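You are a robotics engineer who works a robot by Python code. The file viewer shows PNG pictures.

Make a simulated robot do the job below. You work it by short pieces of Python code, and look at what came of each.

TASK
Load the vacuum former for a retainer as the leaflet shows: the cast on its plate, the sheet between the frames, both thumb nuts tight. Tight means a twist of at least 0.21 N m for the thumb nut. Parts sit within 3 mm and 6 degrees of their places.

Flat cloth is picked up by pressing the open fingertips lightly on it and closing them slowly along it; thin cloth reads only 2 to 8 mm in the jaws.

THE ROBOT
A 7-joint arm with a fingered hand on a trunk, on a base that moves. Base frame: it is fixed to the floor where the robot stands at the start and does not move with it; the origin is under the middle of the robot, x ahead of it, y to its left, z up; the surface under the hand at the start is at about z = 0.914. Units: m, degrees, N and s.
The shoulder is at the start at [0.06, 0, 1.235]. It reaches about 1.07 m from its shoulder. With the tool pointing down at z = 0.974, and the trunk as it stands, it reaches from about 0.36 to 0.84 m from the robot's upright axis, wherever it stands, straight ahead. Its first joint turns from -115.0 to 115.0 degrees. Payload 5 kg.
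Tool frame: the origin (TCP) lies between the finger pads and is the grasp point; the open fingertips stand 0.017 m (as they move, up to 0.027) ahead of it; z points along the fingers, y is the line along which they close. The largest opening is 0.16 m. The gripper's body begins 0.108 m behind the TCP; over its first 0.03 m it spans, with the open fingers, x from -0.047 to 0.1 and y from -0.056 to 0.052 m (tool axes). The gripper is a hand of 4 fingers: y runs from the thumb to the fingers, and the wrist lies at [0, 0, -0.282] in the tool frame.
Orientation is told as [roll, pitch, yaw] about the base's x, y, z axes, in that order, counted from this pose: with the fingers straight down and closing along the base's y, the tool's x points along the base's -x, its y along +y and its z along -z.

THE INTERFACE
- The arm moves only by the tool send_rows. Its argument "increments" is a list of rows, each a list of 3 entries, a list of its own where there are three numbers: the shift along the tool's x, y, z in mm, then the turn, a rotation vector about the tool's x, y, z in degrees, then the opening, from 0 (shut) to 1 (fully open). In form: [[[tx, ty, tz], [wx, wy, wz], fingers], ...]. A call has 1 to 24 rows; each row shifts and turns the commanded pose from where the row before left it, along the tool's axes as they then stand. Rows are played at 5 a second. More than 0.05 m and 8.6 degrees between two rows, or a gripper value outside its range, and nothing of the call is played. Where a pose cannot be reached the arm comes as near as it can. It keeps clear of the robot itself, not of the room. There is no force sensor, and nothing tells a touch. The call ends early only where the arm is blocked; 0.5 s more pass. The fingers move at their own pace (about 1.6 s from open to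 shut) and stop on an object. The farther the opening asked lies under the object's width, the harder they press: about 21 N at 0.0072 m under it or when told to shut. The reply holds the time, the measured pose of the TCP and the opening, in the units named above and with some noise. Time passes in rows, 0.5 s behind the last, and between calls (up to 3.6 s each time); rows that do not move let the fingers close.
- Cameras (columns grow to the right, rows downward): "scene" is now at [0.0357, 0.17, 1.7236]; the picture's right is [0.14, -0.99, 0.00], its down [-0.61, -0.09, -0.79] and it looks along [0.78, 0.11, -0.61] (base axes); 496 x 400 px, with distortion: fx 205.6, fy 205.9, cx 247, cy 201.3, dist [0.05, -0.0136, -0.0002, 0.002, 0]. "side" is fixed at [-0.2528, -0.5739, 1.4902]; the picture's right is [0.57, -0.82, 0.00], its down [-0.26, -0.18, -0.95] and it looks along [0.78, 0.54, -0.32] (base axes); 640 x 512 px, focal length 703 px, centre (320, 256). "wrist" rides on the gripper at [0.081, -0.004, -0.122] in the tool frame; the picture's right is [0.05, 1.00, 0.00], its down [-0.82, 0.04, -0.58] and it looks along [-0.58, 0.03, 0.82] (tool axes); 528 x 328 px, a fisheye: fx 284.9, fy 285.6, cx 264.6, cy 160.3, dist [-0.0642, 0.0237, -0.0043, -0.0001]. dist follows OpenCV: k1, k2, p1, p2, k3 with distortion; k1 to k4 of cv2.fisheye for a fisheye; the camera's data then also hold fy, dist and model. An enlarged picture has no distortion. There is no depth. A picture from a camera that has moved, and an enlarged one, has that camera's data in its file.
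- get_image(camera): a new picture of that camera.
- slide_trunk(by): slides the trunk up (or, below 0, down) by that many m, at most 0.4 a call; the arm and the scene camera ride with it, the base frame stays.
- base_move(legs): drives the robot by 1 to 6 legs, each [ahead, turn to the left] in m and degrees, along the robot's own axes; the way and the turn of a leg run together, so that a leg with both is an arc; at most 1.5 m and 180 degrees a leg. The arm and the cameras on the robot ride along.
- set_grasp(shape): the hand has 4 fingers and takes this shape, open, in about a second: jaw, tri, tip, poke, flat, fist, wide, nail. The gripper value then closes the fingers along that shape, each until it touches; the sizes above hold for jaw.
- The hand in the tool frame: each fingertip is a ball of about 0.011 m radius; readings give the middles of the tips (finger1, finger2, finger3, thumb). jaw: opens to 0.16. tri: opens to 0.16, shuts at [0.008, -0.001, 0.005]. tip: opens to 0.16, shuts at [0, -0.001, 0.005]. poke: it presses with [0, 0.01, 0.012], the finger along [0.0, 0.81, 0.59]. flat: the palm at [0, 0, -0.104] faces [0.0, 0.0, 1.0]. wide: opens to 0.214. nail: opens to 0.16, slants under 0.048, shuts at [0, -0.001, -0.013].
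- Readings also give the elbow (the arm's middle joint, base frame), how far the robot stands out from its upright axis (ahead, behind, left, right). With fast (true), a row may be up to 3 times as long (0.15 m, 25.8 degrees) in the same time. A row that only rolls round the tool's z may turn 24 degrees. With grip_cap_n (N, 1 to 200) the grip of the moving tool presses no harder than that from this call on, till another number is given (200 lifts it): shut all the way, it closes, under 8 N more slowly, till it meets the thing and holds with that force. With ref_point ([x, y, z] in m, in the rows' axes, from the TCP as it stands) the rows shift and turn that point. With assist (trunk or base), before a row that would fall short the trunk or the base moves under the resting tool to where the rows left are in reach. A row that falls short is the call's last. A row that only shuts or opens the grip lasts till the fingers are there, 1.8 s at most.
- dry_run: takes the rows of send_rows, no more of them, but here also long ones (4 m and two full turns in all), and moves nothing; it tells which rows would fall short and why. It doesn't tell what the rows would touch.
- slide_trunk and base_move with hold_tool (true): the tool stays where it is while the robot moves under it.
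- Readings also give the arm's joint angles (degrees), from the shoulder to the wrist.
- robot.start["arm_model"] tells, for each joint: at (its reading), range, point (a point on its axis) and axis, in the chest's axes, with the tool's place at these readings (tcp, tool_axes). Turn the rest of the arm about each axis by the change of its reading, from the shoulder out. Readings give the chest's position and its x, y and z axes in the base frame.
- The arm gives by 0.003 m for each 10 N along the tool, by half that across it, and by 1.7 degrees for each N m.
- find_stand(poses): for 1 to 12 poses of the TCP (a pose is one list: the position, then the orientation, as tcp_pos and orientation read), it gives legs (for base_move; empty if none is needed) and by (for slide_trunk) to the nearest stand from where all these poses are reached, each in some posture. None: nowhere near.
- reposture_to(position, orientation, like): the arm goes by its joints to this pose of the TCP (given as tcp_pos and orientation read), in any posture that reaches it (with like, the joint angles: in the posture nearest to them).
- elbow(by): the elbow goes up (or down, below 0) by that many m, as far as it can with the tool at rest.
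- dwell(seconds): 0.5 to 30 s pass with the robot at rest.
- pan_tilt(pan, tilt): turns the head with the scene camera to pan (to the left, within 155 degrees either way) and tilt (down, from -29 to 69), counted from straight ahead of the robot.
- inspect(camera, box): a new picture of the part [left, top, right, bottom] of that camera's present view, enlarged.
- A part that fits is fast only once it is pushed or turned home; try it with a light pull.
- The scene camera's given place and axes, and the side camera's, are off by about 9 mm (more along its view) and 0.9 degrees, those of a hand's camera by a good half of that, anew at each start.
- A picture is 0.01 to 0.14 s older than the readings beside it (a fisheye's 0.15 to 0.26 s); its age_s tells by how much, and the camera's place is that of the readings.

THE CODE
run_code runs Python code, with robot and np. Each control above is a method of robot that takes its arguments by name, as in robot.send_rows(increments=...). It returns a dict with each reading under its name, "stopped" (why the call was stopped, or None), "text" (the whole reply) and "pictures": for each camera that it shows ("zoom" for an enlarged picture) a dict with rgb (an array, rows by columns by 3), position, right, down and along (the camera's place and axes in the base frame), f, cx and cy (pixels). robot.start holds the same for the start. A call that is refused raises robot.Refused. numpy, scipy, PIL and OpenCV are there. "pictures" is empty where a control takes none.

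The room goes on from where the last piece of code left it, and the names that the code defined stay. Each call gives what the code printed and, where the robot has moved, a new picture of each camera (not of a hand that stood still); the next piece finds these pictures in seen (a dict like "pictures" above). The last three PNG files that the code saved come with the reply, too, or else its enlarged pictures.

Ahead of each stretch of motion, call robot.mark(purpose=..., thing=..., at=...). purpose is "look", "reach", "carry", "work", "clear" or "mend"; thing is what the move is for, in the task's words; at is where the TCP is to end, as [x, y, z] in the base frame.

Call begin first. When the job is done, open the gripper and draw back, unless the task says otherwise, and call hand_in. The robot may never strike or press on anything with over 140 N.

Request:
begin()

```text
The code runs in /workdir/runs/start0.
time: 0.0
tcp_pos: [0.4541, -0.2616, 1.175]
orientation: [-0.1, 0.0, -0.1]
grip_width: 0.1601
shape: jaw
fingertips: [[0.0302, 0.0897, 0.0072], [-0.0003, 0.0899, 0.0077], [-0.0298, 0.0904, 0.0068], [0.0, -0.0922, 0.0038]]
joint angles: [13.9, 10.8, -22.0, 108.2, -15.7, 72.9, -148.0]
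elbow: [0.1595, -0.0391, 1.6086]
trunk travel left (down, up): [-0.844, 0.146]
robot x, y, heading: [0.0019, 0.0011, -0.3]
stands out: [0.519, 0.302, 0.345, 0.369]
chest position: [-0.0007, -0.0, 1.2356]
chest axes: [[1.0, 0.0, 0.0], [0.0, 1.0, 0.0], [0.0, 0.0, 1.0]]
head pan, tilt: [8.0, 37.7]
at 0 s; pictures: scene, wrist, side
```

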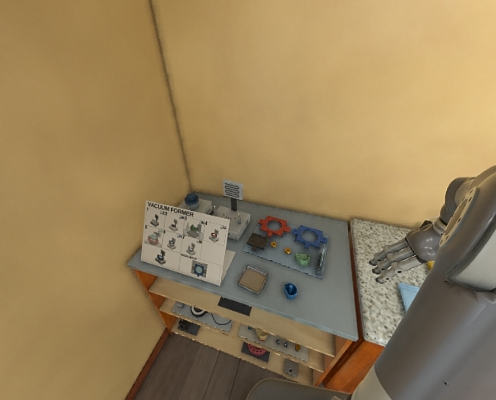

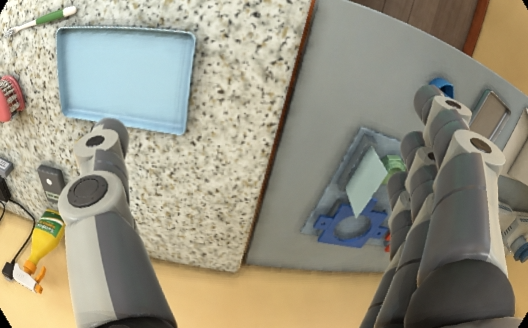

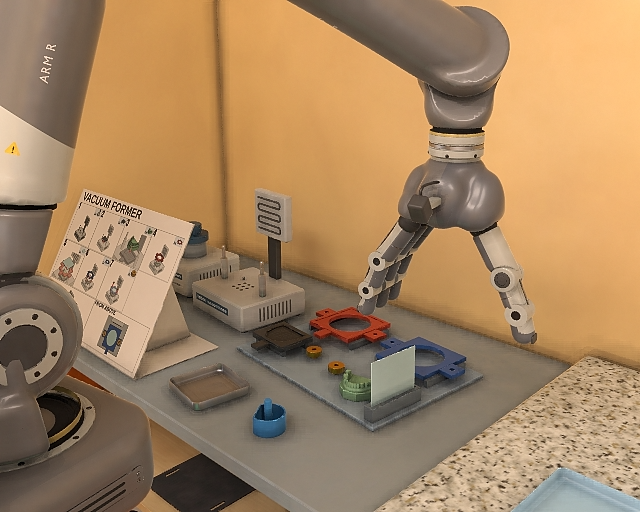

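```python
from PIL import Image
import cv2
print(robot.start.keys())
print(robot.start['arm_model'])
def save(p,name,scale=1):
    im=Image.fromarray(p['rgb'])
    if scale!=1: im=im.resize((int(im.width*scale),int(im.height*scale)),Image.LANCZOS)
    im.save(name)
r=robot.inspect(camera='scene',box=[135,195,235,290]); z=r['pictures']['zoom']; print(z['rgb'].shape,{k:v for k,v in z.items() if k!='rgb'}); save(z,'a.png')
r=robot.inspect(camera='side',box=[40,180,220,385]); save(r['pictures']['zoom'],'b.png')
r=robot.inspect(camera='scene',box=[225,200,335,305]); save(r['pictures']['zoom'],'c.png')
```

```text
dict_keys(['stopped', 'text', 'time', 'tcp_pos', 'orientation', 'grip_width', 'shape', 'fingertips', 'joint angles', 'elbow', 'trunk travel left (down, up)', 'robot x, y, heading', 'stands out', 'chest position', 'chest axes', 'head pan, tilt', 'pictures', 'arm_model'])
{'at': [13.87, 10.75, -22.03, 108.16, -15.73, 72.9, -147.97], 'range': [[-112.0, 112.0], [-18.0, 155.0], [-147.0, 147.0], [2.0, 147.0], [-164.0, 164.0], [-164.0, 164.0], [-172.0, 172.0]], 'point': [[0.06, 0.0, -0.0999], [0.06, 0.0, 0.0001], [0.081, -0.0052, 0.1141], [0.1614, -0.0403, 0.3733], [0.2659, -0.1171, 0.3489], [0.4525, -0.2613, 0.2231], [0.4525, -0.2613, 0.1531]], 'axis': [[0.0, 0.0, -1.0], [0.2397, 0.9709, 0.0], [0.1811, -0.0447, 0.9824], [0.58, 0.8116, -0.07], [0.6982, -0.5395, -0.4706], [0.7341, 0.4592, -0.5002], [0.0, 0.0, -1.0]], 'slides': [False, False, False, False, False, False, False], 'tcp': [0.4525, -0.2613, -0.0586], 'tool_axes': [[-1.0, 0.0, 0.0], [0.0, 1.0, 0.0], [0.0, 0.0, -1.0]]}
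(394, 496, 3) {'position': array([0.0357, 0.17  , 1.7236]), 'right': array([ 0.1394, -0.9902,  0.    ]), 'down': array([-0.6052, -0.0852, -0.7915]), 'along': array([ 0.7838,  0.1104, -0.6111]), 'f': 861.1, 'cx': 505.1, 'cy': 26.3, 'age_s': 0.045}
at 0 s; pictures: a.png, b.png, c.png
```

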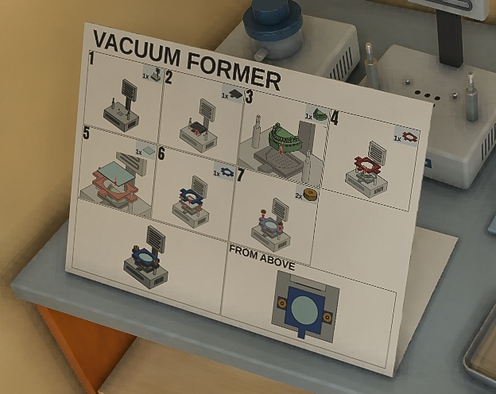

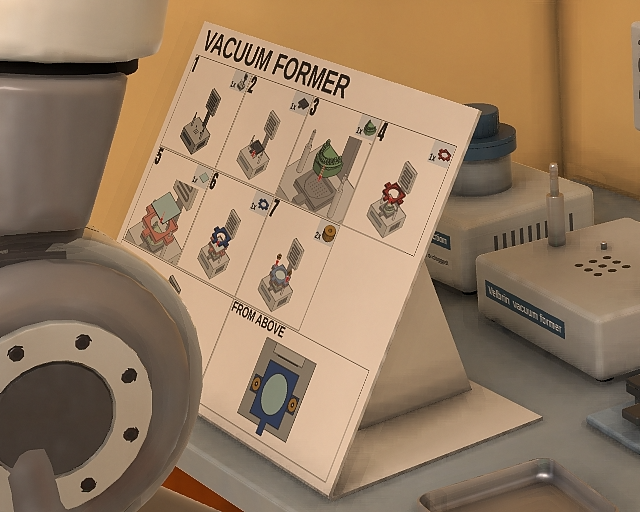

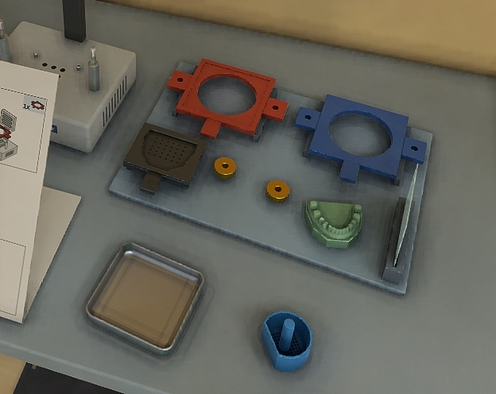

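```python
def zoom(cam,box,name,scale=1):
    r=robot.inspect(camera=cam,box=box); z=r['pictures']['zoom']; save(z,name,scale); return z
zoom('scene',[145,205,190,245],'a.png',2)
zoom('scene',[180,210,230,250],'b.png',2)
zoom('scene',[145,240,220,285],'c.png',2)
```

```text
at 0 s; pictures: a.png, b.png, c.png
```

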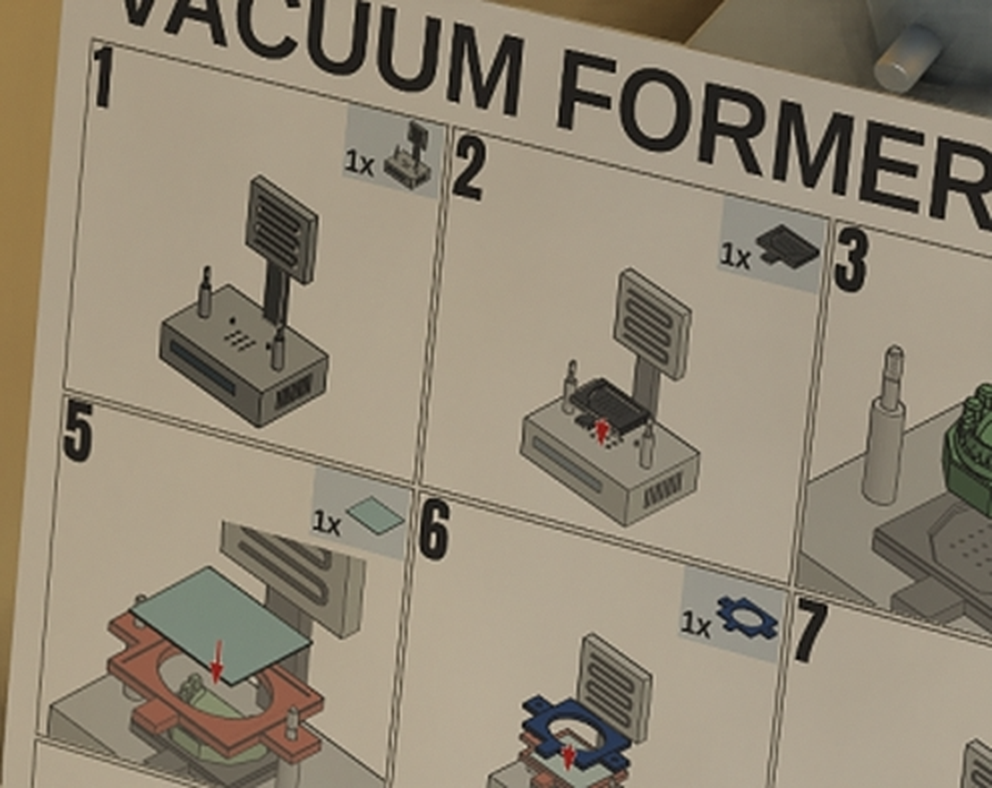

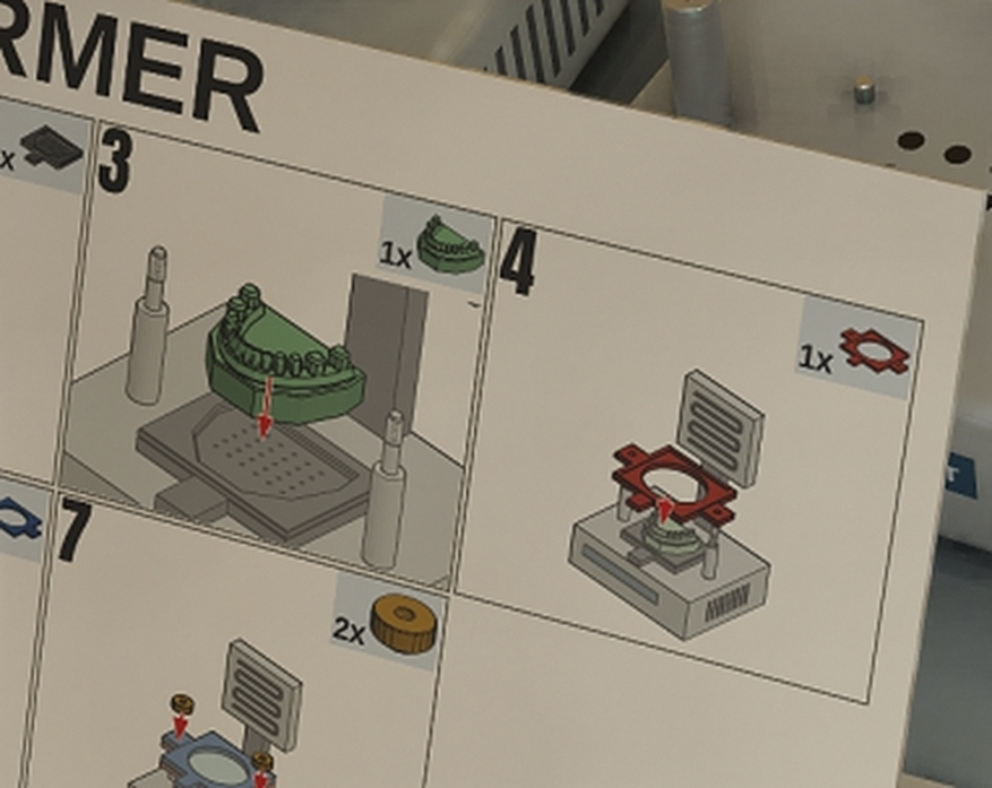

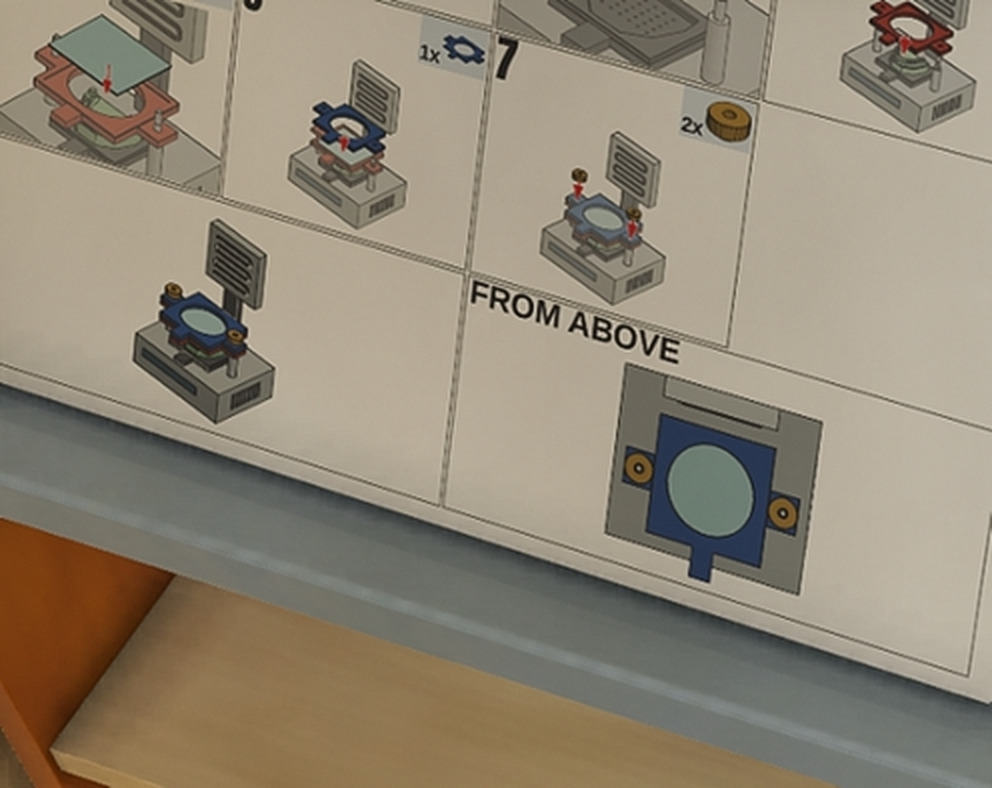

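```python
zoom('side',[65,205,150,273],'a.png',1.7)
zoom('side',[50,245,135,313],'b.png',1.7)
zoom('side',[75,295,160,363],'c.png',1.7)
```

```text
at 0 s; pictures: a.png, b.png, c.png
```

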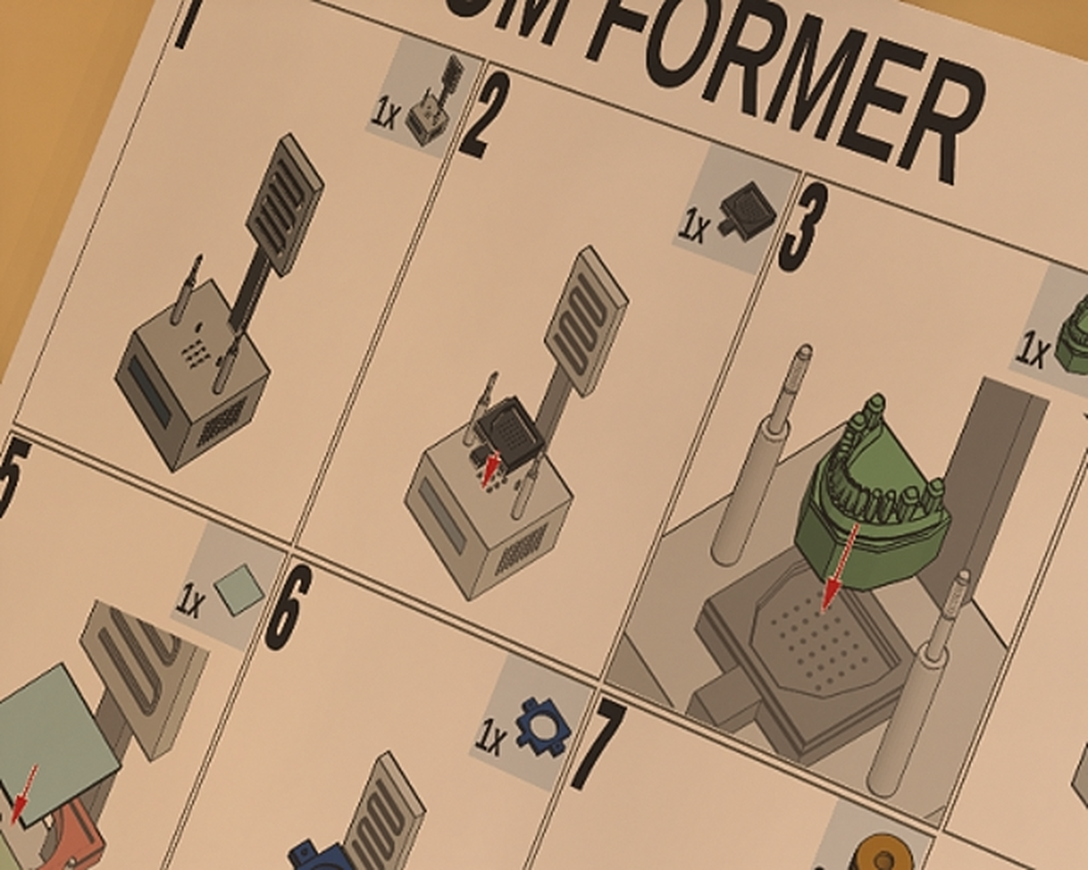

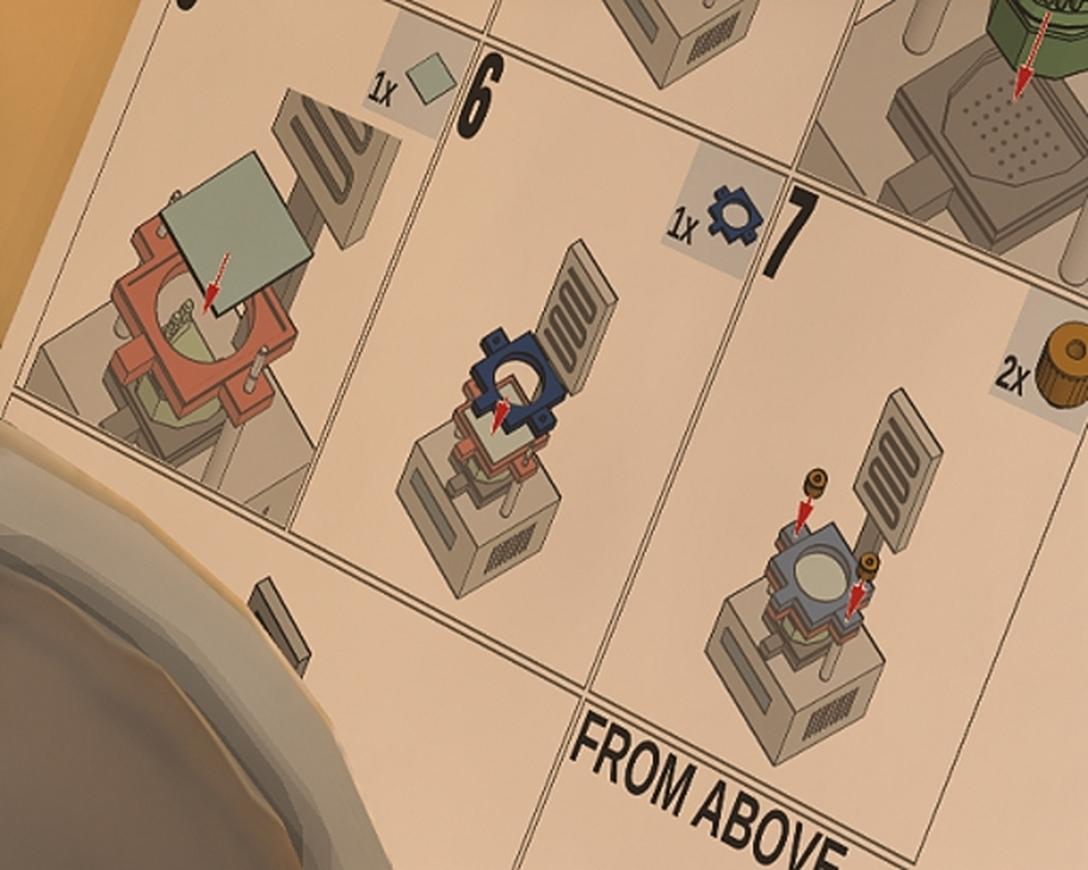

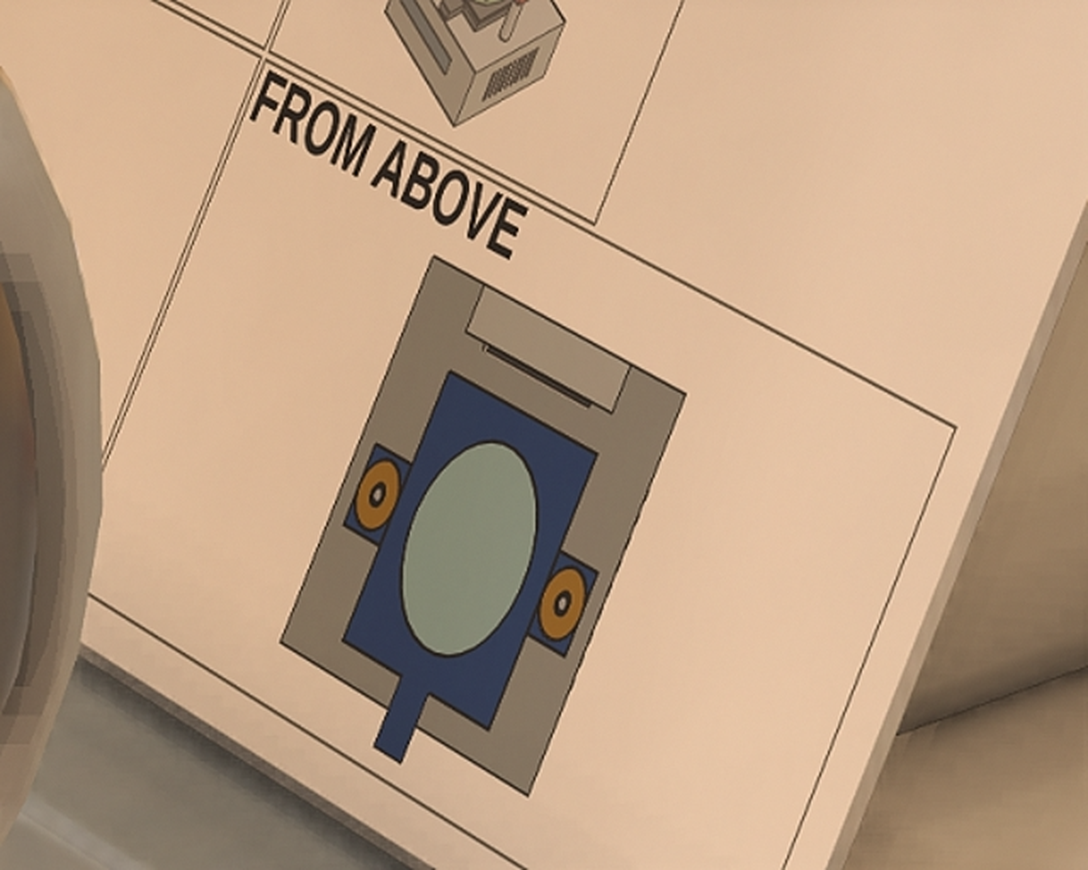

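```python
Z={}
Z['s1']=zoom('side',[185,225,315,335],'a.png',1.7)
Z['s2']=zoom('side',[240,290,365,390],'b.png',1.7)
Z['s3']=zoom('side',[335,320,485,440],'c.png',1.7)
```

```text
at 0 s; pictures: a.png, b.png, c.png
```

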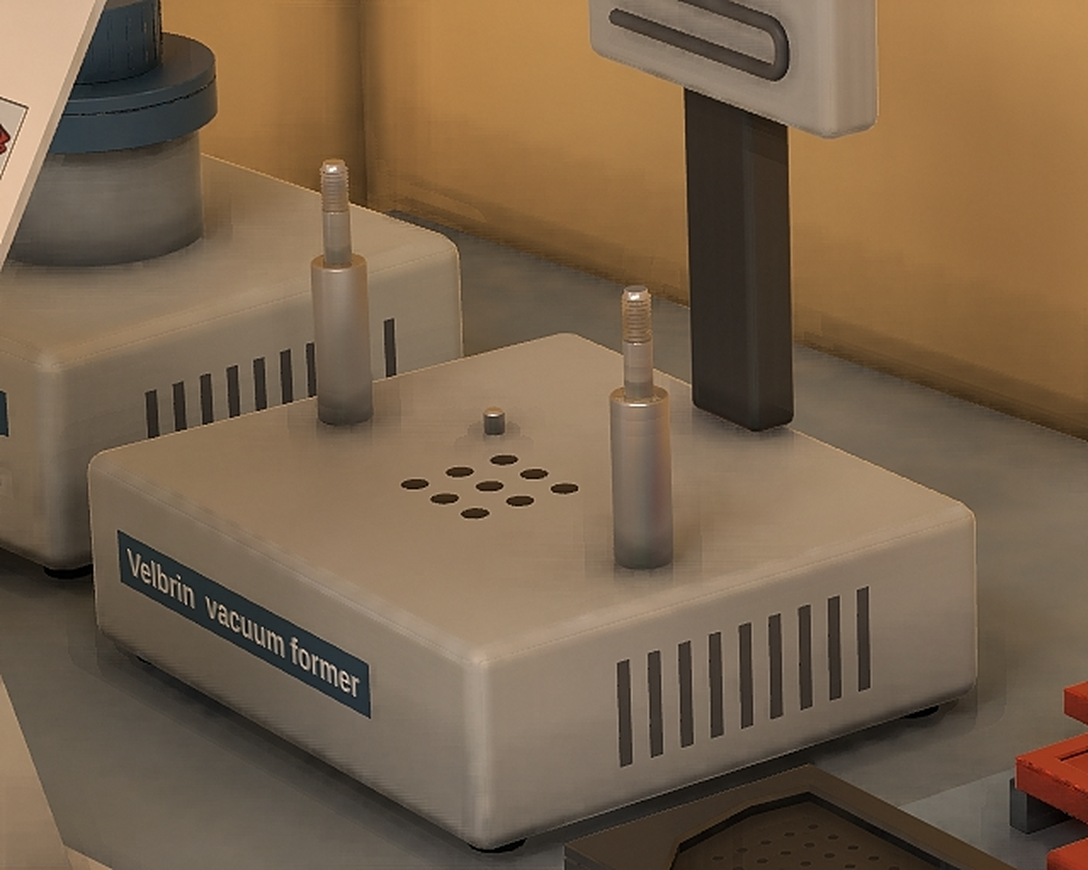

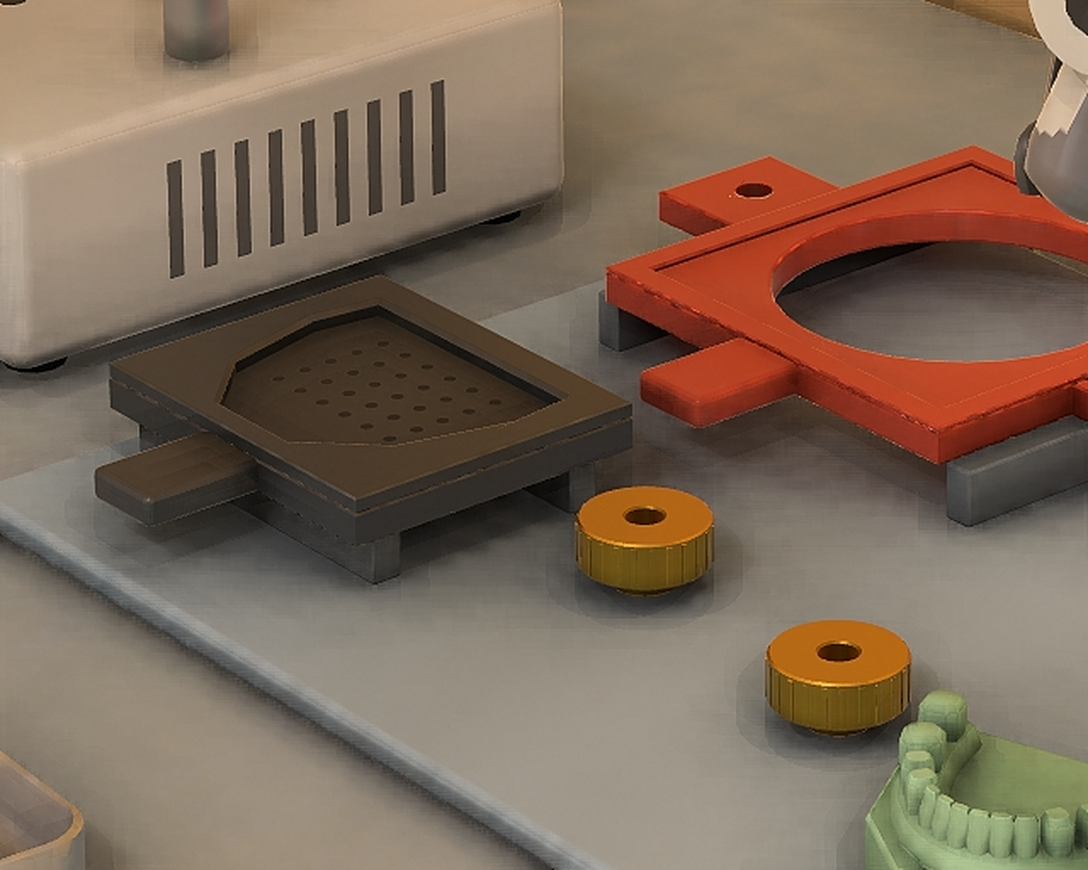

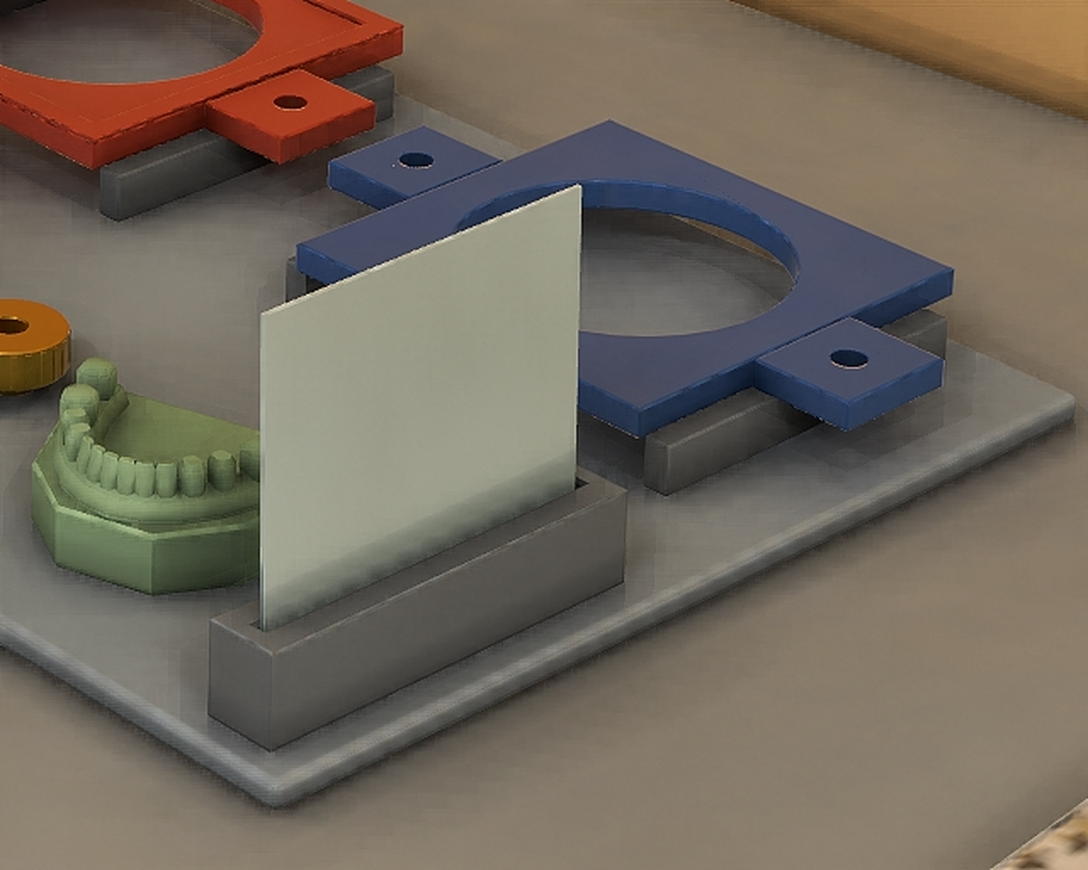

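```python
Z['c1']=zoom('scene',[205,195,255,240],'a.png',2)
Z['c2']=zoom('scene',[243,212,298,257],'b.png',2)
Z['c3']=zoom('scene',[280,222,335,278],'c.png',2)
for k in Z: print(k,Z[k]['rgb'].shape,{a:b for a,b in Z[k].items() if a!='rgb'})
```

```text
s1 (512, 640, 3) {'position': array([-0.2528, -0.5739,  1.4902]), 'right': array([ 0.5681, -0.823 ,  0.    ]), 'down': array([-0.2618, -0.1807, -0.948 ]), 'along': array([ 0.7802,  0.5386, -0.3181]), 'f': 3273.8, 'cx': 645.8, 'cy': 144.3, 'age_s': 0.078}
s2 (512, 640, 3) {'position': array([-0.2528, -0.5739,  1.4902]), 'right': array([ 0.5681, -0.823 ,  0.    ]), 'down': array([-0.2618, -0.1807, -0.948 ]), 'along': array([ 0.7802,  0.5386, -0.3181]), 'f': 3601.2, 'cx': 409.6, 'cy': -174.1, 'age_s': 0.078}
s3 (512, 640, 3) {'position': array([-0.2528, -0.5739,  1.4902]), 'right': array([ 0.5681, -0.823 ,  0.    ]), 'down': array([-0.2618, -0.1807, -0.948 ]), 'along': array([ 0.7802,  0.5386, -0.3181]), 'f': 3001.0, 'cx': -64.0, 'cy': -273.1, 'age_s': 0.078}
c1 (394, 496, 3) {'position': array([0.0357, 0.17  , 1.7236]), 'right': array([ 0.1394, -0.9902,  0.    ]), 'down': array([-0.6052, -0.0852, -0.7915]), 'along': array([ 0.7838,  0.1104, -0.6111]), 'f': 1806.8, 'cx': 397.3, 'cy': 55.3, 'age_s': 0.045}
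c2 (394, 496, 3) {'position': array([0.0357, 0.17  , 1.7236]), 'right': array([ 0.1394, -0.9902,  0.    ]), 'down': array([-0.6052, -0.0852, -0.7915]), 'along': array([ 0.7838,  0.1104, -0.6111]), 'f': 1810.0, 'cx': 42.1, 'cy': -93.8, 'age_s': 0.045}
c3 (394, 496, 3) {'position': array([0.0357, 0.17  , 1.7236]), 'right': array([ 0.1394, -0.9902,  0.    ]), 'down': array([-0.6052, -0.0852, -0.7915]), 'along': array([ 0.7838,  0.1104, -0.6111]), 'f': 1460.3, 'cx': -177.2, 'cy': -145.7, 'age_s': 0.045}
at 0 s; pictures: a.png, b.png, c.png
```

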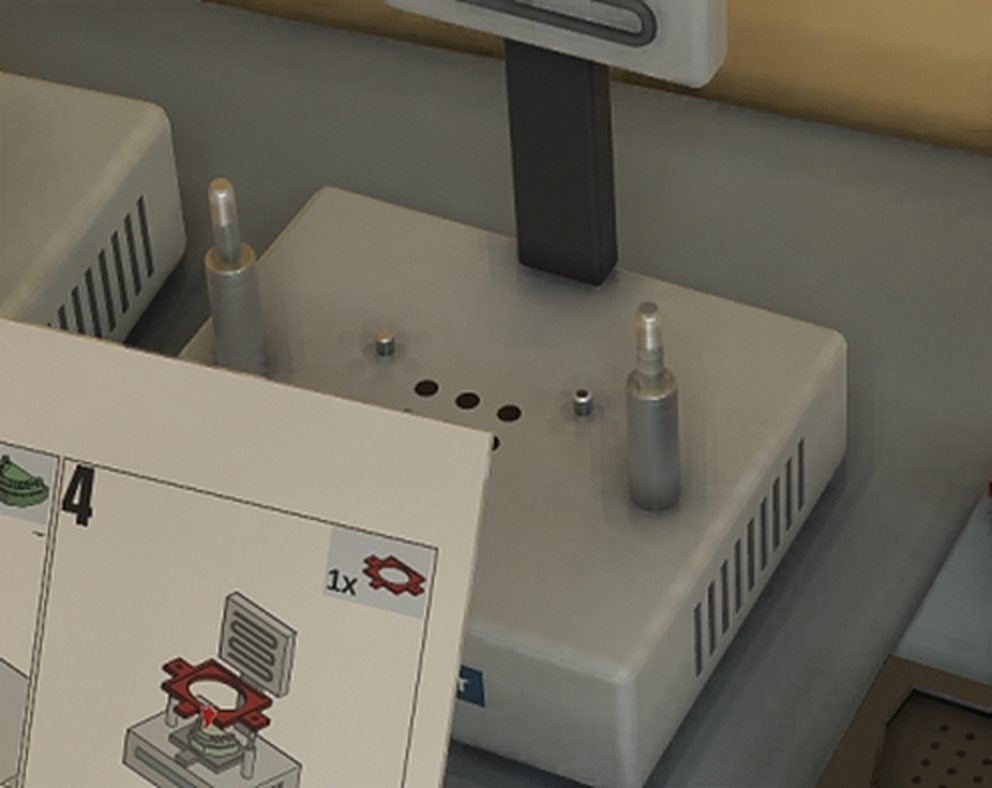

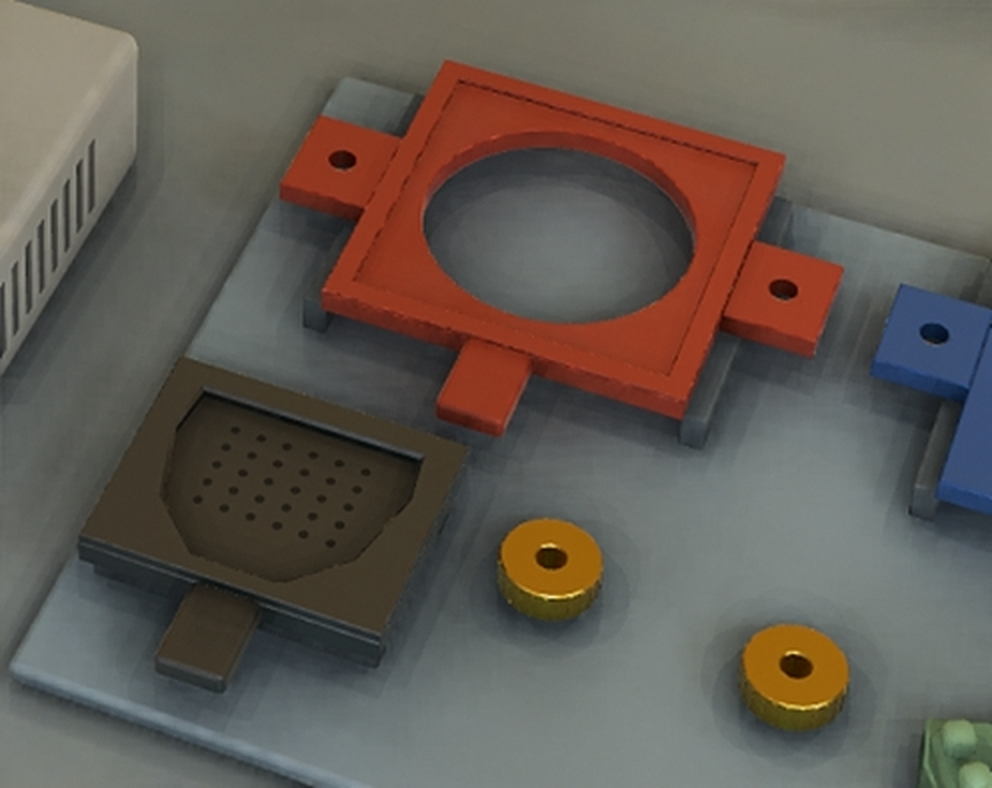

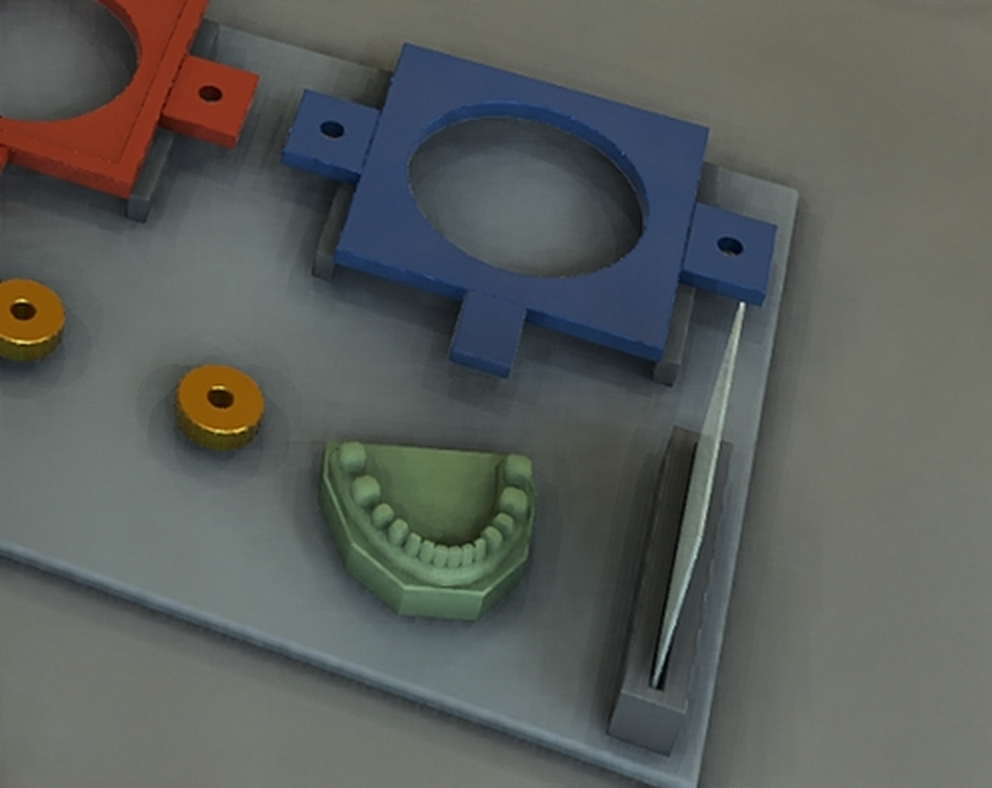

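```python
from scipy.spatial.transform import Rotation as Rot
from scipy.optimize import least_squares
np.set_printoptions(precision=4,suppress=True,linewidth=150)
def ray(p,u,v,s=1):
    u=(u+0.5)/s-0.5; v=(v+0.5)/s-0.5
    d=np.array(p['right'])*(u-p['cx'])/p['f']+np.array(p['down'])*(v-p['cy'])/p.get('fy',p['f'])+np.array(p['along'])
    return np.array(p['position']),d/np.linalg.norm(d)
def tri(*rs):
    A=np.zeros((3,3));b=np.zeros(3)
    for o,d in rs:
        M=np.eye(3)-np.outer(d,d);A+=M;b+=M@o
    x=np.linalg.solve(A,b)
    return x,[round(1000*np.linalg.norm((np.eye(3)-np.outer(d,d))@(x-o)),1) for o,d in rs]
def onz(r,z):
    o,d=r; return o+d*(z-o[2])/d[2]
F={'postL':(('s1',334,163),('c1',221,184)),'postR':(('s1',636,290),('c1',648,308)),
'shL':(('s1',338,262),('c1',231,256)),'shR':(('s1',639,396),('c1',652,381)),'baseR':(('s1',643,558),('c1',656,494)),'pinL':(('s1',494,411),('c1',385,339)),
'hFL':(('s1',504,460),('c1',426,388)),'hFM':(('s1',534,474),('c1',467,400)),'hFR':(('s1',565,488),('c1',509,413)),
'redHL':(('s2',753,190),('c2',342,159)),'redHR':(('s3',291,102),('c2',783,289)),
'nut1':(('s2',645,516),('c2',551,557)),'nut2':(('s2',839,651),('c2',796,664)),
'plFL':(('s2',380,277),('c2',184,359)),'plFR':(('s2',632,405),('c2',470,447)),'plNR':(('s2',357,501),('c2',383,636)),'plNL':(('s2',108,363),('c2',79,540)),
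'redNL':(('s2',607,268),('c2',323,291)),'redNR':(('s2',940,432),('c2',686,402)),'redFL':(('s2',975,147),('c2',447,61)),
'bluHL':(('s3',416,160),('c3',332,129)),'bluHR':(('s3',849,358),('c3',730,245)),
'bluFL':(('s3',610,121),('c3',405,44)),'bluFR':(('s3',954,268),('c3',709,128)),'bluNR':(('s3',639,410),('c3',660,348)),'bluNL':(('s3',297,246),('c3',336,250)),
'sheetFT':(('s3',581,185),('c3',742,303)),
}
SC={'s':1.7,'c':2}
for k,v in F.items():
    x,e=tri(*[ray(Z[a],u,w,SC[a[0]]) for a,u,w in v]); print(k,x,e)
Z['s4']=zoom('side',[340,200,550,368],'a.png',1.7)
Z['c4']=zoom('scene',[360,215,450,290],'b.png',2)
Z['w0']=zoom('wrist',[290,90,440,260],'c.png',2)
print({a:b for a,b in robot.start['pictures']['wrist'].items() if a!='rgb'})
```

```text
postL [0.8867 0.4759 1.0048] [np.float64(5.8), np.float64(5.8)]
postR [0.8468 0.3319 1.0051] [np.float64(5.3), np.float64(5.3)]
shL [0.8868 0.4759 0.9747] [np.float64(6.1), np.float64(6.1)]
shR [0.8471 0.3317 0.9749] [np.float64(5.6), np.float64(5.6)]
baseR [0.8465 0.3315 0.9278] [np.float64(5.5), np.float64(5.5)]
pinL [0.9011 0.4313 0.9331] [np.float64(5.5), np.float64(5.5)]
hFL [0.8863 0.4148 0.9263] [np.float64(5.9), np.float64(5.9)]
hFM [0.8824 0.4003 0.9264] [np.float64(5.9), np.float64(5.9)]
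hFR [0.8781 0.3854 0.9266] [np.float64(5.7), np.float64(5.7)]
redHL [0.916  0.2108 0.8948] [np.float64(5.9), np.float64(5.9)]
redHR [0.876  0.0663 0.8949] [np.float64(5.3), np.float64(5.3)]
nut1 [0.7606 0.135  0.8883] [np.float64(5.2), np.float64(5.2)]
nut2 [0.7303 0.0635 0.8886] [np.float64(5.1), np.float64(5.1)]
plFL [0.817  0.2518 0.8966] [np.float64(5.6), np.float64(5.6)]
plFR [0.7935 0.1615 0.8959] [np.float64(5.5), np.float64(5.5)]
plNR [0.7173 0.1821 0.8962] [np.float64(5.3), np.float64(5.3)]
plNL [0.7411 0.2737 0.8963] [np.float64(4.9), np.float64(4.9)]
redNL [0.8538 0.2115 0.8956] [np.float64(5.4), np.float64(5.4)]
redNR [0.8222 0.0965 0.8954] [np.float64(5.3), np.float64(5.3)]
redFL [0.969  0.1792 0.8956] [np.float64(5.7), np.float64(5.7)]
bluHL [0.8625 0.0194 0.8953] [np.float64(5.3), np.float64(5.3)]
bluHR [ 0.8226 -0.1252  0.8958] [np.float64(4.9), np.float64(4.9)]
bluFL [ 0.9152 -0.012   0.8949] [np.float64(5.2), np.float64(5.2)]
bluFR [ 0.8841 -0.1263  0.8954] [np.float64(4.8), np.float64(4.8)]
bluNR [ 0.7701 -0.0935  0.8944] [np.float64(4.6), np.float64(4.6)]
bluNL [0.8006 0.0204 0.8944] [np.float64(5.1), np.float64(5.1)]
sheetFT [ 0.7229 -0.0976  0.9744] [np.float64(3.9), np.float64(3.9)]
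{'position': array([ 0.372 , -0.2656,  1.2987]), 'right': array([-0.05  ,  0.9988,  0.0017]), 'down': array([0.8153, 0.0398, 0.5777]), 'along': array([ 0.5769,  0.0302, -0.8163]), 'f': 284.9, 'cx': 264.6, 'cy': 160.3, 'fy': 285.6, 'dist': array([-0.0642,  0.0237, -0.0043, -0.0001]), 'model': 'fisheye', 'age_s': 0.215}
at 0 s; pictures: a.png, b.png, c.png
```

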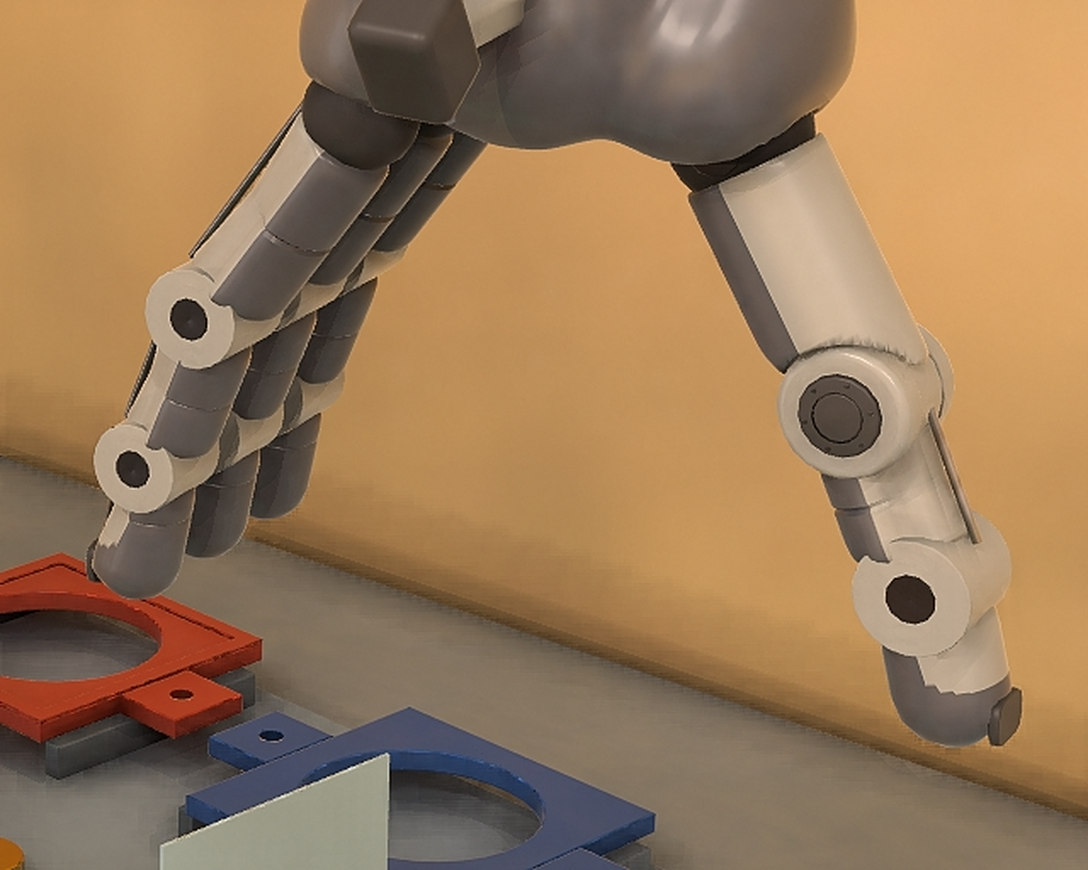

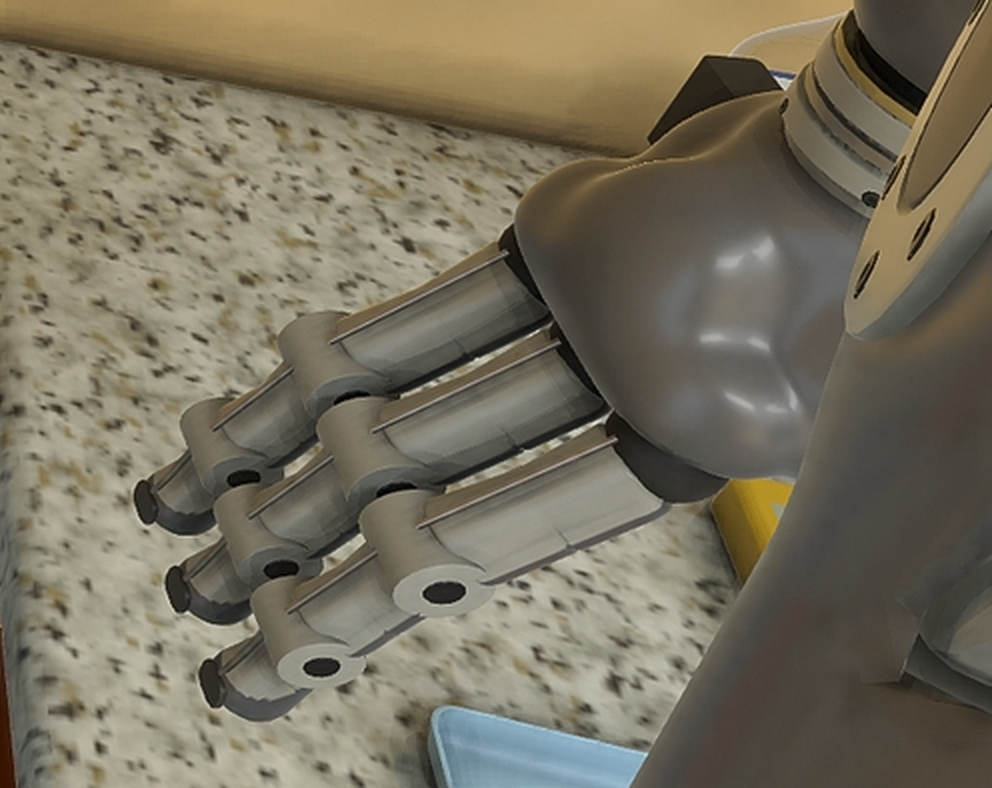

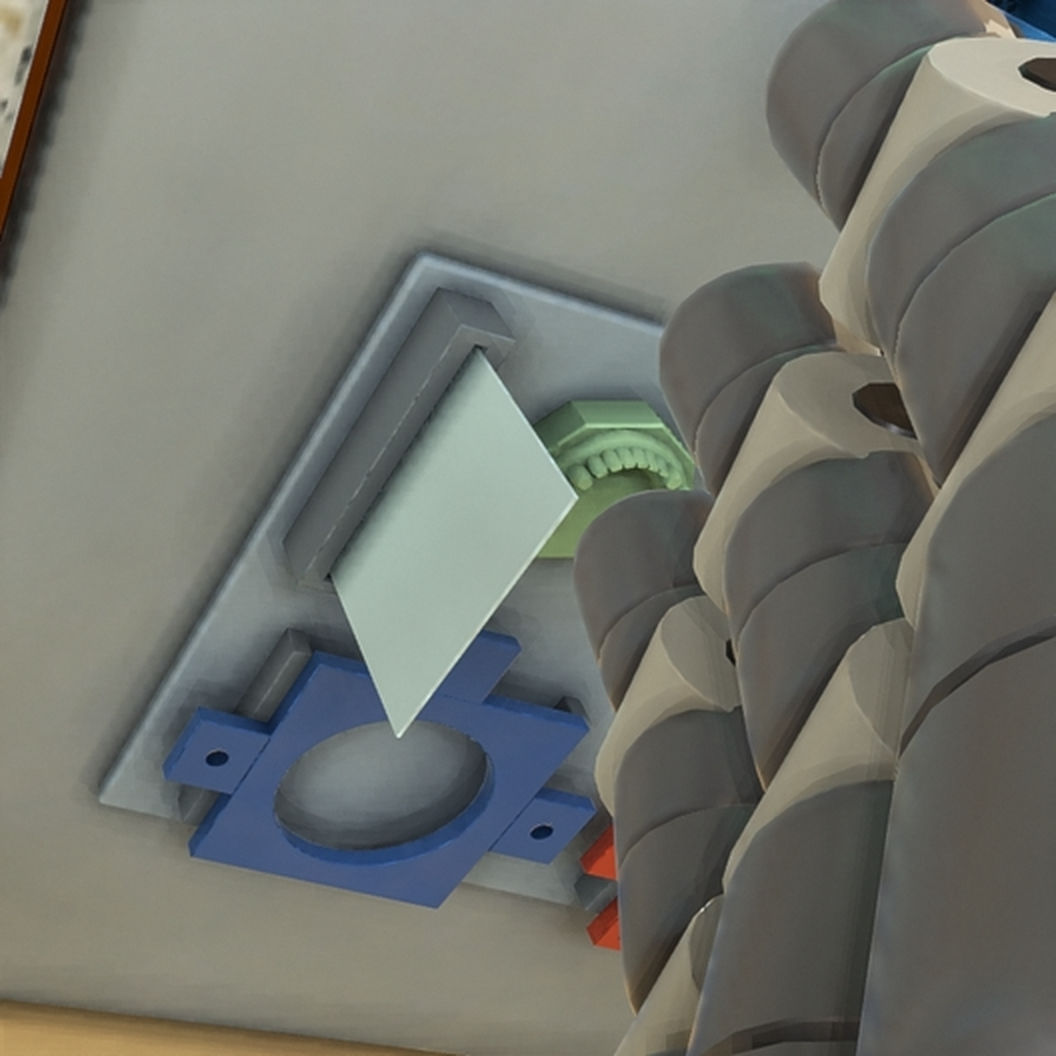

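```python
import time,datetime
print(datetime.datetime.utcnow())
Z['c5']=zoom('scene',[110,170,390,400],'a.png',2)
Z['s5']=zoom('side',[225,180,325,260],'b.png',1.7)
Z['c6']=zoom('scene',[212,175,256,210],'c.png',2)
for i in range(4):
    r=robot.get_image(camera='wrist'); print(r['tcp_pos'],r['orientation'],r['robot x, y, heading'],r['pictures']['wrist']['position'],r['fingertips'][0],r['joint angles'])
print(r['text'])
```

```text
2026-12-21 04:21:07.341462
Traceback (most recent call last):
  File "code7", line 8, in <module>
    r=robot.get_image(camera='wrist'); print(r['tcp_pos'],r['orientation'],r['robot x, y, heading'],r['pictures']['wrist']['position'],r['fingertips'][0],r['joint angles'])
                                             ~^^^^^^^^^^^
KeyError: 'tcp_pos'
at 0 s; pictures: a.png, b.png, c.png
```

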